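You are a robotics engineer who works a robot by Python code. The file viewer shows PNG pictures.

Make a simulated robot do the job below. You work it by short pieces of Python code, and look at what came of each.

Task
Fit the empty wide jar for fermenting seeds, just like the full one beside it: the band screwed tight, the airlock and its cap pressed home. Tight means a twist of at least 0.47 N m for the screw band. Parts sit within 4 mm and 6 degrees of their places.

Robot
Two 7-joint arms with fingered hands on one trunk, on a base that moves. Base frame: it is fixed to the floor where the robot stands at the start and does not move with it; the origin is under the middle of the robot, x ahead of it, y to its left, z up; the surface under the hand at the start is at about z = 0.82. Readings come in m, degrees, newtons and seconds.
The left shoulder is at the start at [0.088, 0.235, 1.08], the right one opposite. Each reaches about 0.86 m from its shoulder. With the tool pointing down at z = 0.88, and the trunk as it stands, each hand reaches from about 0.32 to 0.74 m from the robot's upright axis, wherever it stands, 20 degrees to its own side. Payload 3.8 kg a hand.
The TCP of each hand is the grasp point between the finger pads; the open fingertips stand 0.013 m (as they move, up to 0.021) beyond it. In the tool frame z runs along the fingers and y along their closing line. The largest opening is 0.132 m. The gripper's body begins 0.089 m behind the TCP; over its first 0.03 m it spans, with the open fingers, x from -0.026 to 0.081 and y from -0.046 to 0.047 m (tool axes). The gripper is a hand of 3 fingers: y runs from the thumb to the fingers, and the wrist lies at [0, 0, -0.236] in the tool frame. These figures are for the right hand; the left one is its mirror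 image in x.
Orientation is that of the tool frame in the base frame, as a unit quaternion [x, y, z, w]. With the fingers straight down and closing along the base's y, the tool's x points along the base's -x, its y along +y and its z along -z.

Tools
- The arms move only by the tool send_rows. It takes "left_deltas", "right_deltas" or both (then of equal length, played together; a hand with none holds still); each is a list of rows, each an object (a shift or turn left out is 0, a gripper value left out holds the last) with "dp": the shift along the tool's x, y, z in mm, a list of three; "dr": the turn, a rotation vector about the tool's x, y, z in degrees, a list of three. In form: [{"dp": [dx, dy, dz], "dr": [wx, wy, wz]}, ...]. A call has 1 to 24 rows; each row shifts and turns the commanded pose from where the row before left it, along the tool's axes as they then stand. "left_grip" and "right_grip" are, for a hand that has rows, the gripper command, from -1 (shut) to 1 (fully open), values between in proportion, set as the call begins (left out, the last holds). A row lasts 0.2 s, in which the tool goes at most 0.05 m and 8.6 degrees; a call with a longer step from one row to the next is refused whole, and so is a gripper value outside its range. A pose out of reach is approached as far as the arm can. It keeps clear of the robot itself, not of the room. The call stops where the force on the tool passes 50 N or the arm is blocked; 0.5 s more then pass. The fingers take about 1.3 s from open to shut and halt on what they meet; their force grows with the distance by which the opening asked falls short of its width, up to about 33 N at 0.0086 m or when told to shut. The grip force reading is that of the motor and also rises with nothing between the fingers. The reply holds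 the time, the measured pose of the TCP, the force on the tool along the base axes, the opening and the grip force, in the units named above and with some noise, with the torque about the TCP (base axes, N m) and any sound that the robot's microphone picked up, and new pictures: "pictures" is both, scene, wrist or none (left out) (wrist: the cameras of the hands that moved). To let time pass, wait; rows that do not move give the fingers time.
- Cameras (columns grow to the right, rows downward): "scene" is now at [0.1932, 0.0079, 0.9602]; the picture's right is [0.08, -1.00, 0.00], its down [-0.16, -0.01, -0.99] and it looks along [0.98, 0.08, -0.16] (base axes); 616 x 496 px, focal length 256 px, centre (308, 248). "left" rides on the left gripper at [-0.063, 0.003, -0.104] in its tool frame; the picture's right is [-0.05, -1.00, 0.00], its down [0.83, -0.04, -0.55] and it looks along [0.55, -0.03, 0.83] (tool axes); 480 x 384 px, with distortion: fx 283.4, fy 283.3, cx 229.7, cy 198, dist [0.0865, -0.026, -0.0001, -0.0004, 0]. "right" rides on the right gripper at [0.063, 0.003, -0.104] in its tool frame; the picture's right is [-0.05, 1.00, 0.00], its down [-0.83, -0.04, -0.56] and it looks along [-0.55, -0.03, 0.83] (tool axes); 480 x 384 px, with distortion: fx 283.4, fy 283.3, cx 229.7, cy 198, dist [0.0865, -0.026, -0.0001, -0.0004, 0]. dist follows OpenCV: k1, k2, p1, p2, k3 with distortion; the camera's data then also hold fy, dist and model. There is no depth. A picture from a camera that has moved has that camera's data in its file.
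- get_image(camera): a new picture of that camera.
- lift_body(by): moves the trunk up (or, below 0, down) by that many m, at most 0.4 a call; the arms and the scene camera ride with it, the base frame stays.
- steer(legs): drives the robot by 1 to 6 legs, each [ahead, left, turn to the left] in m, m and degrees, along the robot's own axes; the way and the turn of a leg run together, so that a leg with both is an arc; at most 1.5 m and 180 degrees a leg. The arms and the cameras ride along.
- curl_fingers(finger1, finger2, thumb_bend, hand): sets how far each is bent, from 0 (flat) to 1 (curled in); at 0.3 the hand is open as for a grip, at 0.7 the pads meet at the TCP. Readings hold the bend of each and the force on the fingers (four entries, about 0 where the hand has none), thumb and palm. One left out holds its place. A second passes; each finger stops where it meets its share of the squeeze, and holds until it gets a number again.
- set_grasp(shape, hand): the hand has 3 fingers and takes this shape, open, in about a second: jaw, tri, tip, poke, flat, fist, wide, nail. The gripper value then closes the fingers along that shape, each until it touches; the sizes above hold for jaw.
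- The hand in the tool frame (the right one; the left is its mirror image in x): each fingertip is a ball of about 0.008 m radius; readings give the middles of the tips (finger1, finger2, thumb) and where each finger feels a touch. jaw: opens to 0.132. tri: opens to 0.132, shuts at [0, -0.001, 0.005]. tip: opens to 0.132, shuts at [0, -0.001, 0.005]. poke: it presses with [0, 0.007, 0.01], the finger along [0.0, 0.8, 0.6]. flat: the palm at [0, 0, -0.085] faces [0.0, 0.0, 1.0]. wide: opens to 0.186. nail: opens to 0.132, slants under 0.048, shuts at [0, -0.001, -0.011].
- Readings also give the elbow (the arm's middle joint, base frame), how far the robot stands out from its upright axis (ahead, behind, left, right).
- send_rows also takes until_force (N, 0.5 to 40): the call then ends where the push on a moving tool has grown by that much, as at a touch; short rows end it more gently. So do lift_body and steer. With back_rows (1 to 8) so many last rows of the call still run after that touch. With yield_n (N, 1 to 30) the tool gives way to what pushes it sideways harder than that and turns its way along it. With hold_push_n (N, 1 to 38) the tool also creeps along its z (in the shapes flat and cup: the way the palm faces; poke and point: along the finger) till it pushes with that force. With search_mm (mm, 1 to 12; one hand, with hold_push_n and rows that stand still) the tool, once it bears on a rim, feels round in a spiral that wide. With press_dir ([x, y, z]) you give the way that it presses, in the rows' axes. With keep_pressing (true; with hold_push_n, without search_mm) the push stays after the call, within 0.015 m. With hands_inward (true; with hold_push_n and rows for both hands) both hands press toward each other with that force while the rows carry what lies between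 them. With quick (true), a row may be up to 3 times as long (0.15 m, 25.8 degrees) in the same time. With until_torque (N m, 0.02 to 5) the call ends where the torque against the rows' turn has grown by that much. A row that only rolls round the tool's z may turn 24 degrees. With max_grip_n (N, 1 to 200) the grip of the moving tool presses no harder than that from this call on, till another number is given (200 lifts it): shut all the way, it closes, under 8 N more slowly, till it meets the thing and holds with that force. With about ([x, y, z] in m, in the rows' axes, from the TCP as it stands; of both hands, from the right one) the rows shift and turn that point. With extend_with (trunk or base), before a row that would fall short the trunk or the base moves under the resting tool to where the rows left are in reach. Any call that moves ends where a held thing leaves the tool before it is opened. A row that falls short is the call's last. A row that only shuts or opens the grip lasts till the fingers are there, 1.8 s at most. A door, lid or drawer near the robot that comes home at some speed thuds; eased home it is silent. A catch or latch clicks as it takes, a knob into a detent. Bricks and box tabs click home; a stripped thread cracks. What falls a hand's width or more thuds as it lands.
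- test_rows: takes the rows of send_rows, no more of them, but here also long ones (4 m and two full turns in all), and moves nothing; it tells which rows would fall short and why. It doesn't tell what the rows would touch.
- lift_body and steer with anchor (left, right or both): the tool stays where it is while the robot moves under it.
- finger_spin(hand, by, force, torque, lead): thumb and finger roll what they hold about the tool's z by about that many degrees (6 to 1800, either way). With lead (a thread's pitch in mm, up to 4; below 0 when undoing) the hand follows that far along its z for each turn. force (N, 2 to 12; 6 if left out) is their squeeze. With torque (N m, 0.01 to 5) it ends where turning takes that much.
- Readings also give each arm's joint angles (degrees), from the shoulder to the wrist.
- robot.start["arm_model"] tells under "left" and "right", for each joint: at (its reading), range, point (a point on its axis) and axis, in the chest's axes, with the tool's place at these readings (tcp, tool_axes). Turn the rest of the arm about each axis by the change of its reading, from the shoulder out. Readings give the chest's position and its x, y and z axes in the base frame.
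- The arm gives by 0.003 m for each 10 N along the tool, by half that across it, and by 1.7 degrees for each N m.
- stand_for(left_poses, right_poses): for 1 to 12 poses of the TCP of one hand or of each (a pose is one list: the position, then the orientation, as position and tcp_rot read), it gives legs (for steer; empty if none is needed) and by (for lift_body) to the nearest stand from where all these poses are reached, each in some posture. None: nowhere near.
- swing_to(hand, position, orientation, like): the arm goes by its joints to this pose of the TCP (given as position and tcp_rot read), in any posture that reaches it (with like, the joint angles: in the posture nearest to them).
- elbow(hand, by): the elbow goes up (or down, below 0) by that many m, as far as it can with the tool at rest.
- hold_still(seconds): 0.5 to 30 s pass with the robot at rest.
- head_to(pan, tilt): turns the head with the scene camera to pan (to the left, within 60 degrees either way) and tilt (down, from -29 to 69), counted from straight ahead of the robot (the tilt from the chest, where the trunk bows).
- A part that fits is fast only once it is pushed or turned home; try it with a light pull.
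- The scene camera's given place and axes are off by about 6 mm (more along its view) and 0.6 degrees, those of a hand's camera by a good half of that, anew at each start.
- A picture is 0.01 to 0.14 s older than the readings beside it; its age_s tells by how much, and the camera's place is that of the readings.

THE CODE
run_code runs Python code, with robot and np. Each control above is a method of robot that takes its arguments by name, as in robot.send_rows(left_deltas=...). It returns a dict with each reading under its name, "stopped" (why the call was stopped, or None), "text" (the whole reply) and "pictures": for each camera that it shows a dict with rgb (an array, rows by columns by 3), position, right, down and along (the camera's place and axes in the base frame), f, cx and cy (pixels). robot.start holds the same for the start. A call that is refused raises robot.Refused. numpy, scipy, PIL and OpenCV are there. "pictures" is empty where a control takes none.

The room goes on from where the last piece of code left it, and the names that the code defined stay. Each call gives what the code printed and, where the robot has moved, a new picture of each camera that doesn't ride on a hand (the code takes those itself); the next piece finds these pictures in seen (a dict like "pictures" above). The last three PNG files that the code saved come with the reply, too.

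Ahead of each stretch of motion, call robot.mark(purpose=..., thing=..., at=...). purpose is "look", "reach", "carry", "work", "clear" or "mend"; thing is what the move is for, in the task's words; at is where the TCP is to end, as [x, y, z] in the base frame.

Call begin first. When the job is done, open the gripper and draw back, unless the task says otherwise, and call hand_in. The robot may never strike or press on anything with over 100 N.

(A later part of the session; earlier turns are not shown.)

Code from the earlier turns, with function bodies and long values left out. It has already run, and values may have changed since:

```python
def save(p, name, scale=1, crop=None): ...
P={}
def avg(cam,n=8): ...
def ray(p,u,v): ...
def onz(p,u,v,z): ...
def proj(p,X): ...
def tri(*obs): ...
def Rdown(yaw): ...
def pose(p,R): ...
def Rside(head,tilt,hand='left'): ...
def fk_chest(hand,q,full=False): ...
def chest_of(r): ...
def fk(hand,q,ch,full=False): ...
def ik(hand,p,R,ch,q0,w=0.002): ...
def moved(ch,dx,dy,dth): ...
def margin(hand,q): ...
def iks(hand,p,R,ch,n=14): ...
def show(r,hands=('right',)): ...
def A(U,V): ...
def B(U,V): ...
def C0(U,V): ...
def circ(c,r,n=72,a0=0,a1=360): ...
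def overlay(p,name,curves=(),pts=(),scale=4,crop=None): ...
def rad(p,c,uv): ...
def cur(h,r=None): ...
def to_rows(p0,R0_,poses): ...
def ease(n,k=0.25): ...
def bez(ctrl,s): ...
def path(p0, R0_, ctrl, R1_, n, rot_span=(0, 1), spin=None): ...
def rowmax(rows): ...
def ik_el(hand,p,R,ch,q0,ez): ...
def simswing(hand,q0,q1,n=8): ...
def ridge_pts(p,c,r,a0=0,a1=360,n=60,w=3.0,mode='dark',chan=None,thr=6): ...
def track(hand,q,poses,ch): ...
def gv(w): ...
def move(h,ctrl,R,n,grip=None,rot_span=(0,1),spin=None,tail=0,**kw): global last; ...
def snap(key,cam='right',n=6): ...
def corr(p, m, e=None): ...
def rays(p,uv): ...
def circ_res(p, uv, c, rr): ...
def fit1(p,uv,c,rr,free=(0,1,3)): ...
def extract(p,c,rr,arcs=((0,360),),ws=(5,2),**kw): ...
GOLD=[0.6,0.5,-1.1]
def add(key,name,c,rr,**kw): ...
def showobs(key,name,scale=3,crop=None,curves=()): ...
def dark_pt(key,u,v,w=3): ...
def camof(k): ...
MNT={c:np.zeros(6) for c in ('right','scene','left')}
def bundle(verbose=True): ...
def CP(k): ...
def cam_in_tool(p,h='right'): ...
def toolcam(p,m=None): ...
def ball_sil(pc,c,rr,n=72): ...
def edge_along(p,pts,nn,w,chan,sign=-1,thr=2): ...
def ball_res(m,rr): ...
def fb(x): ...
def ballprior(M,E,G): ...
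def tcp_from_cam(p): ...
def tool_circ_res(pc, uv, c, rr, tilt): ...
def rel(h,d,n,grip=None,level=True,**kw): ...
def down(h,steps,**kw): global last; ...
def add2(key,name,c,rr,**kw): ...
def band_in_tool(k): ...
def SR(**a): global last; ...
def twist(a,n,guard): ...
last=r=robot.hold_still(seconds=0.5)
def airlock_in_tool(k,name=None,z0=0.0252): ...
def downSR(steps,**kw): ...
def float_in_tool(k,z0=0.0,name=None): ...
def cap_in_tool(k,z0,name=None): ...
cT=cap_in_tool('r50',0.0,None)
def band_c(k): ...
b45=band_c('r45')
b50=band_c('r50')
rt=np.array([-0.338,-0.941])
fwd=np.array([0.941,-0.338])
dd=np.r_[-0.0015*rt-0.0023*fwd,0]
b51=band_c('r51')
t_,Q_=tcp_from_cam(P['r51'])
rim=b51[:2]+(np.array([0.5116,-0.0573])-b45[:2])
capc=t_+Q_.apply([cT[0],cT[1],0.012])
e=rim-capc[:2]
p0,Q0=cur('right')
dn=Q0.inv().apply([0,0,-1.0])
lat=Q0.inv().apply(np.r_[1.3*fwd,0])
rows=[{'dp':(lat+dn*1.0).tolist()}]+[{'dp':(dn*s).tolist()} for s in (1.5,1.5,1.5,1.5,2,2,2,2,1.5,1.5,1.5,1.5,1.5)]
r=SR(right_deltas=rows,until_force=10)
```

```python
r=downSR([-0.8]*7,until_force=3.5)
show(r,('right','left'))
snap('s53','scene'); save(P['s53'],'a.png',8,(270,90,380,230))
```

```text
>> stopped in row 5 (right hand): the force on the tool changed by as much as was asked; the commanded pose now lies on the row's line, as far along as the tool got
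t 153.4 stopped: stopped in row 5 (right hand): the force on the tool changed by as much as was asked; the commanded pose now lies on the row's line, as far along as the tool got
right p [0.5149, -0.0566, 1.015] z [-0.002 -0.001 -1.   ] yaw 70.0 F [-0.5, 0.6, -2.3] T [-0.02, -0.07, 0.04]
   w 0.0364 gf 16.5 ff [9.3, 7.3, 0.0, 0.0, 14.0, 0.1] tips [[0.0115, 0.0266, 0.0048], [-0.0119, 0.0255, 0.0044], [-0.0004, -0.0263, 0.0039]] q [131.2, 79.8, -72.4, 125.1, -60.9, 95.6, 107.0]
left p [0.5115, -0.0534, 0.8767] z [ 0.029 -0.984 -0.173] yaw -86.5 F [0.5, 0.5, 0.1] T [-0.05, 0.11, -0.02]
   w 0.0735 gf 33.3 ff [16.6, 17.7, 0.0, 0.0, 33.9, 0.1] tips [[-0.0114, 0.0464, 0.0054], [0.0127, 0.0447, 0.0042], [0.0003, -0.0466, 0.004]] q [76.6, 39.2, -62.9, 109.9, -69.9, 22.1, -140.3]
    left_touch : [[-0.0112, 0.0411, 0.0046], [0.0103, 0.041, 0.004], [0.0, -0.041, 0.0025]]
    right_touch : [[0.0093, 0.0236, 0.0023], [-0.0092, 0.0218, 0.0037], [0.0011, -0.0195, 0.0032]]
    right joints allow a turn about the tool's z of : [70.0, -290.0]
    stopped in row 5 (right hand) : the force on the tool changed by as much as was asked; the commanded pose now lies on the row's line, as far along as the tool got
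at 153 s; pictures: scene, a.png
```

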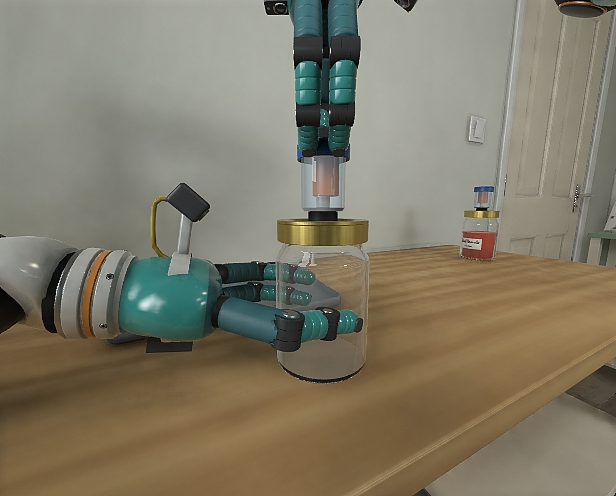

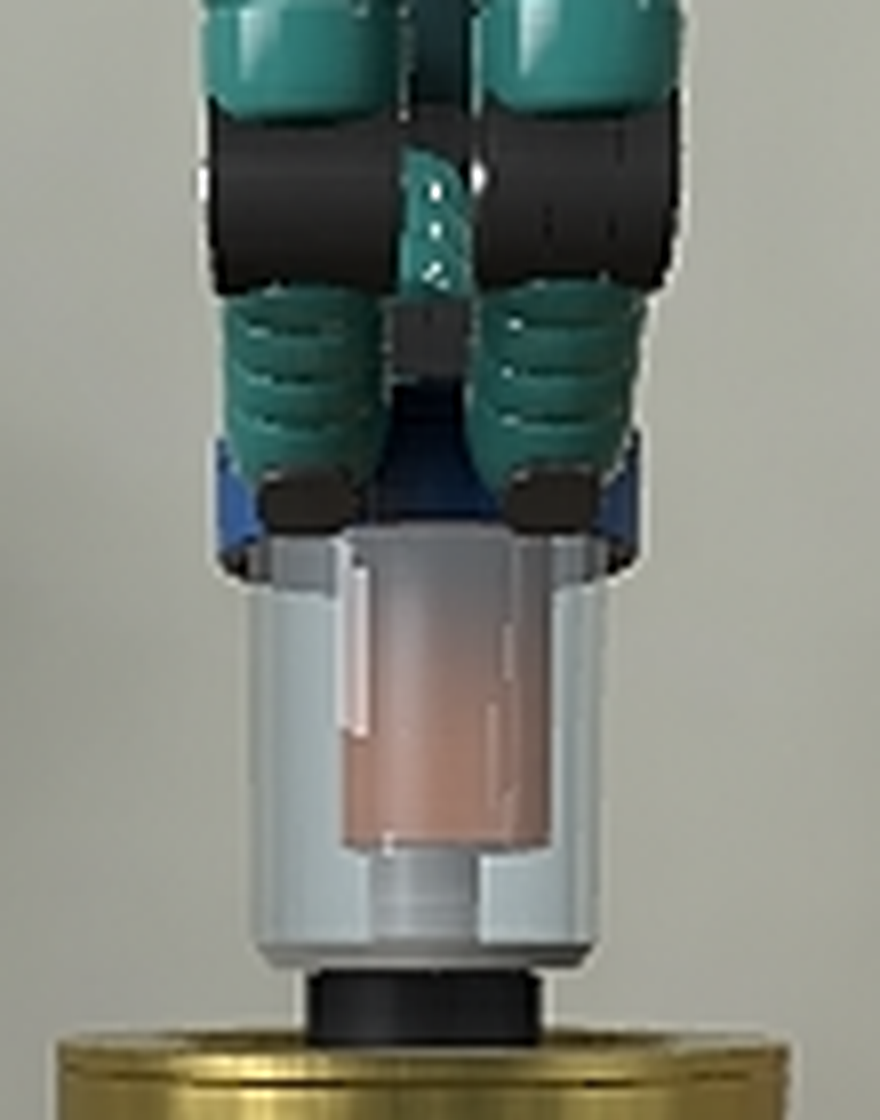

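```python
pr,Qr=cur('right'); pl,Ql=cur('left')
fw=Ql.apply([0,0,1]); fw[2]=0; fw/=np.linalg.norm(fw)
endR=np.array([0.535,-0.19,1.10]); endL=pl-0.13*fw+[0,0,0.06]
robot.mark(purpose="clear", thing="fitted wide jar", at=endR.tolist())
pr1=pr-[0,0,0.0007]
psR=[(pr1,Qr)]*3+path(pr1,Qr,[pr+[0,0,0.07],pr+[0.005,-0.02,0.09],endR],Qr,9)
psL=[(pl,Ql)]*3+path(pl,Ql,[pl-0.06*fw+[0,0,0.008],pl-0.11*fw+[0,0,0.025],endL],Ql,9)
a=dict(right_deltas=to_rows(pr,Qr,psR),left_deltas=to_rows(pl,Ql,psL))
t=robot.test_rows(**a); print(t['text'])
print('left elbow by model',[np.round(e_,3) for _,e_ in track('left',last['left_joint angles'],psL[3::2],chest_of(last))])
if 'every row is in reach' in t['text']:
    r=SR(**a,right_grip=1,left_grip=1)
    show(r,('right','left')); print(r['left_elbow'])
    snap('s54','scene'); snap('r54'); snap('l54','left')
    save(P['s54'],'a.png',4,(240,120,520,400)); save(P['r54'],'b.png',2); save(P['l54'],'c.png',2)
```

```text
every row is in reach
left fingertips at the last pose, as now bent (base frame): [[0.555, 0.071, 0.947], [0.553, 0.076, 0.924], [0.462, 0.071, 0.936]]
right fingertips at the last pose, as now bent (base frame): [[0.505, -0.192, 1.095], [0.514, -0.17, 1.095], [0.558, -0.199, 1.096]]
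left elbow by model [array([0.38 , 0.461, 0.91 ]), array([0.358, 0.49 , 0.912]), array([0.337, 0.517, 0.919]), array([0.323, 0.536, 0.932]), array([0.319, 0.544, 0.941])]
t 157.7 stopped: None
right p [0.5335, -0.19, 1.1013] z [-0.005  0.004 -1.   ] yaw 70.0 F [-0.1, 0.8, 0.1] T [0.01, 0.02, 0.02]
   w 0.1312 gf 0.1 ff [0.0, 0.1, 0.0, 0.0, 0.0, 0.0] tips [[0.0116, 0.0741, 0.0042], [-0.0125, 0.074, 0.005], [0.0005, -0.0748, 0.0039]] q [132.3, 97.8, -65.0, 113.8, -56.1, 113.7, 84.8]
left p [0.5089, 0.0757, 0.9366] z [ 0.033 -0.984 -0.175] yaw -87.1 F [-0.4, -1.0, 0.8] T [-0.02, 0.0, 0.0]
   w 0.1317 gf 0.1 ff [0.1, 0.1, 0.0, 0.0, 0.1, 0.0] tips [[-0.0119, 0.0742, 0.004], [0.0114, 0.0744, 0.0048], [0.0002, -0.0751, 0.0042]] q [67.1, 57.4, -43.9, 119.2, -53.4, 36.5, -148.3]
    left joints allow a turn about the tool's z of : [30.0, -360.0]
    right joints allow a turn about the tool's z of : [90.0, -250.0]
[0.3193, 0.5407, 0.9402]
at 158 s; pictures: scene, a.png, b.png, c.png
```

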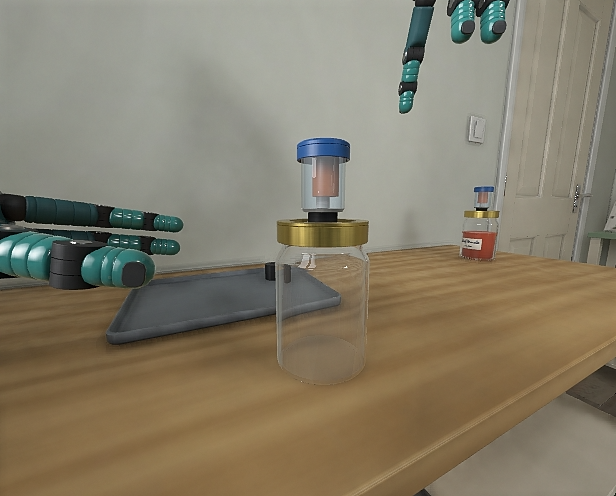

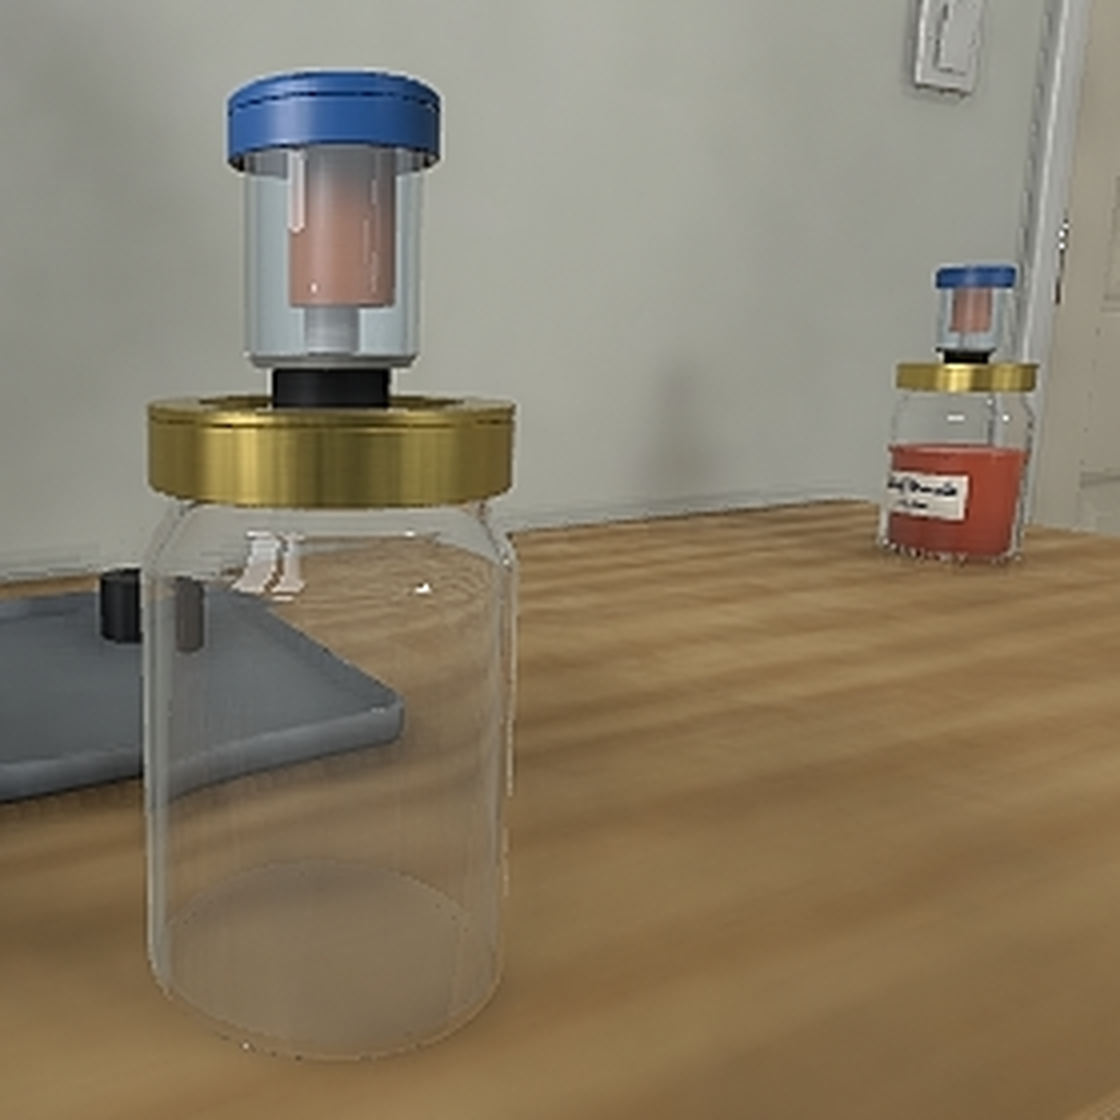

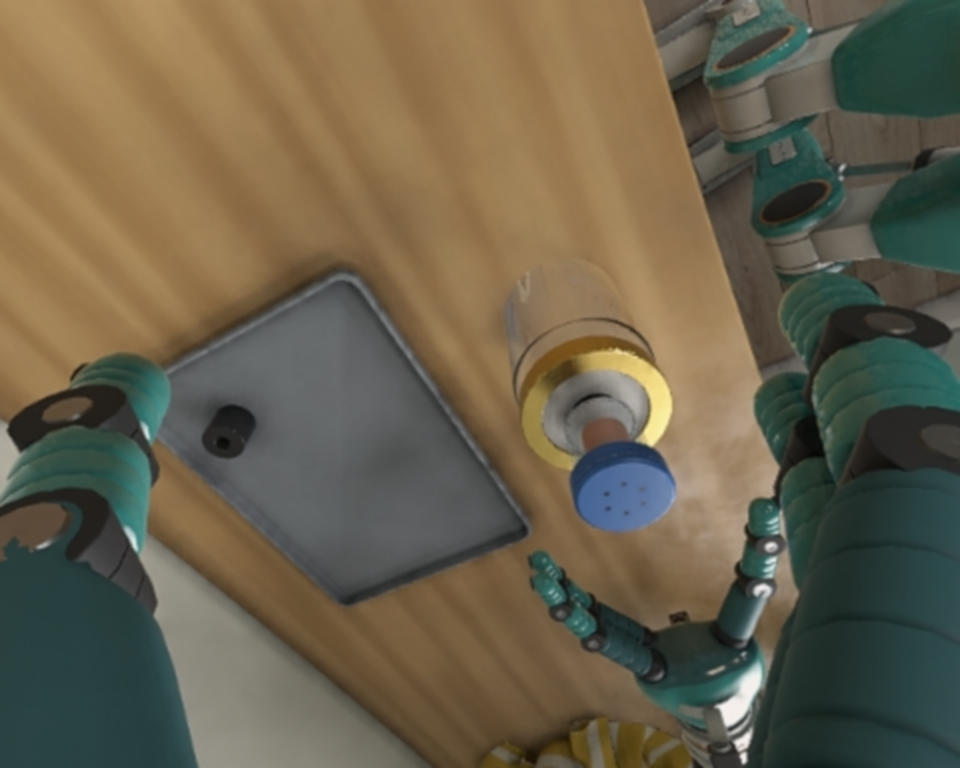

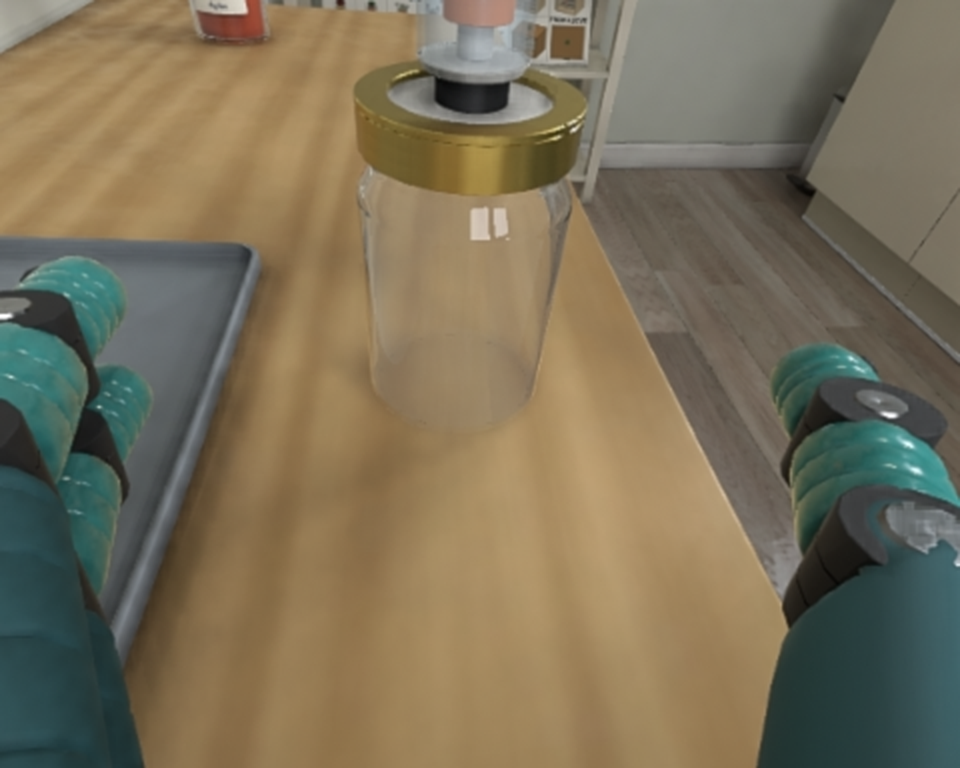

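Request:
hand_in()

```text
Handed in.
```

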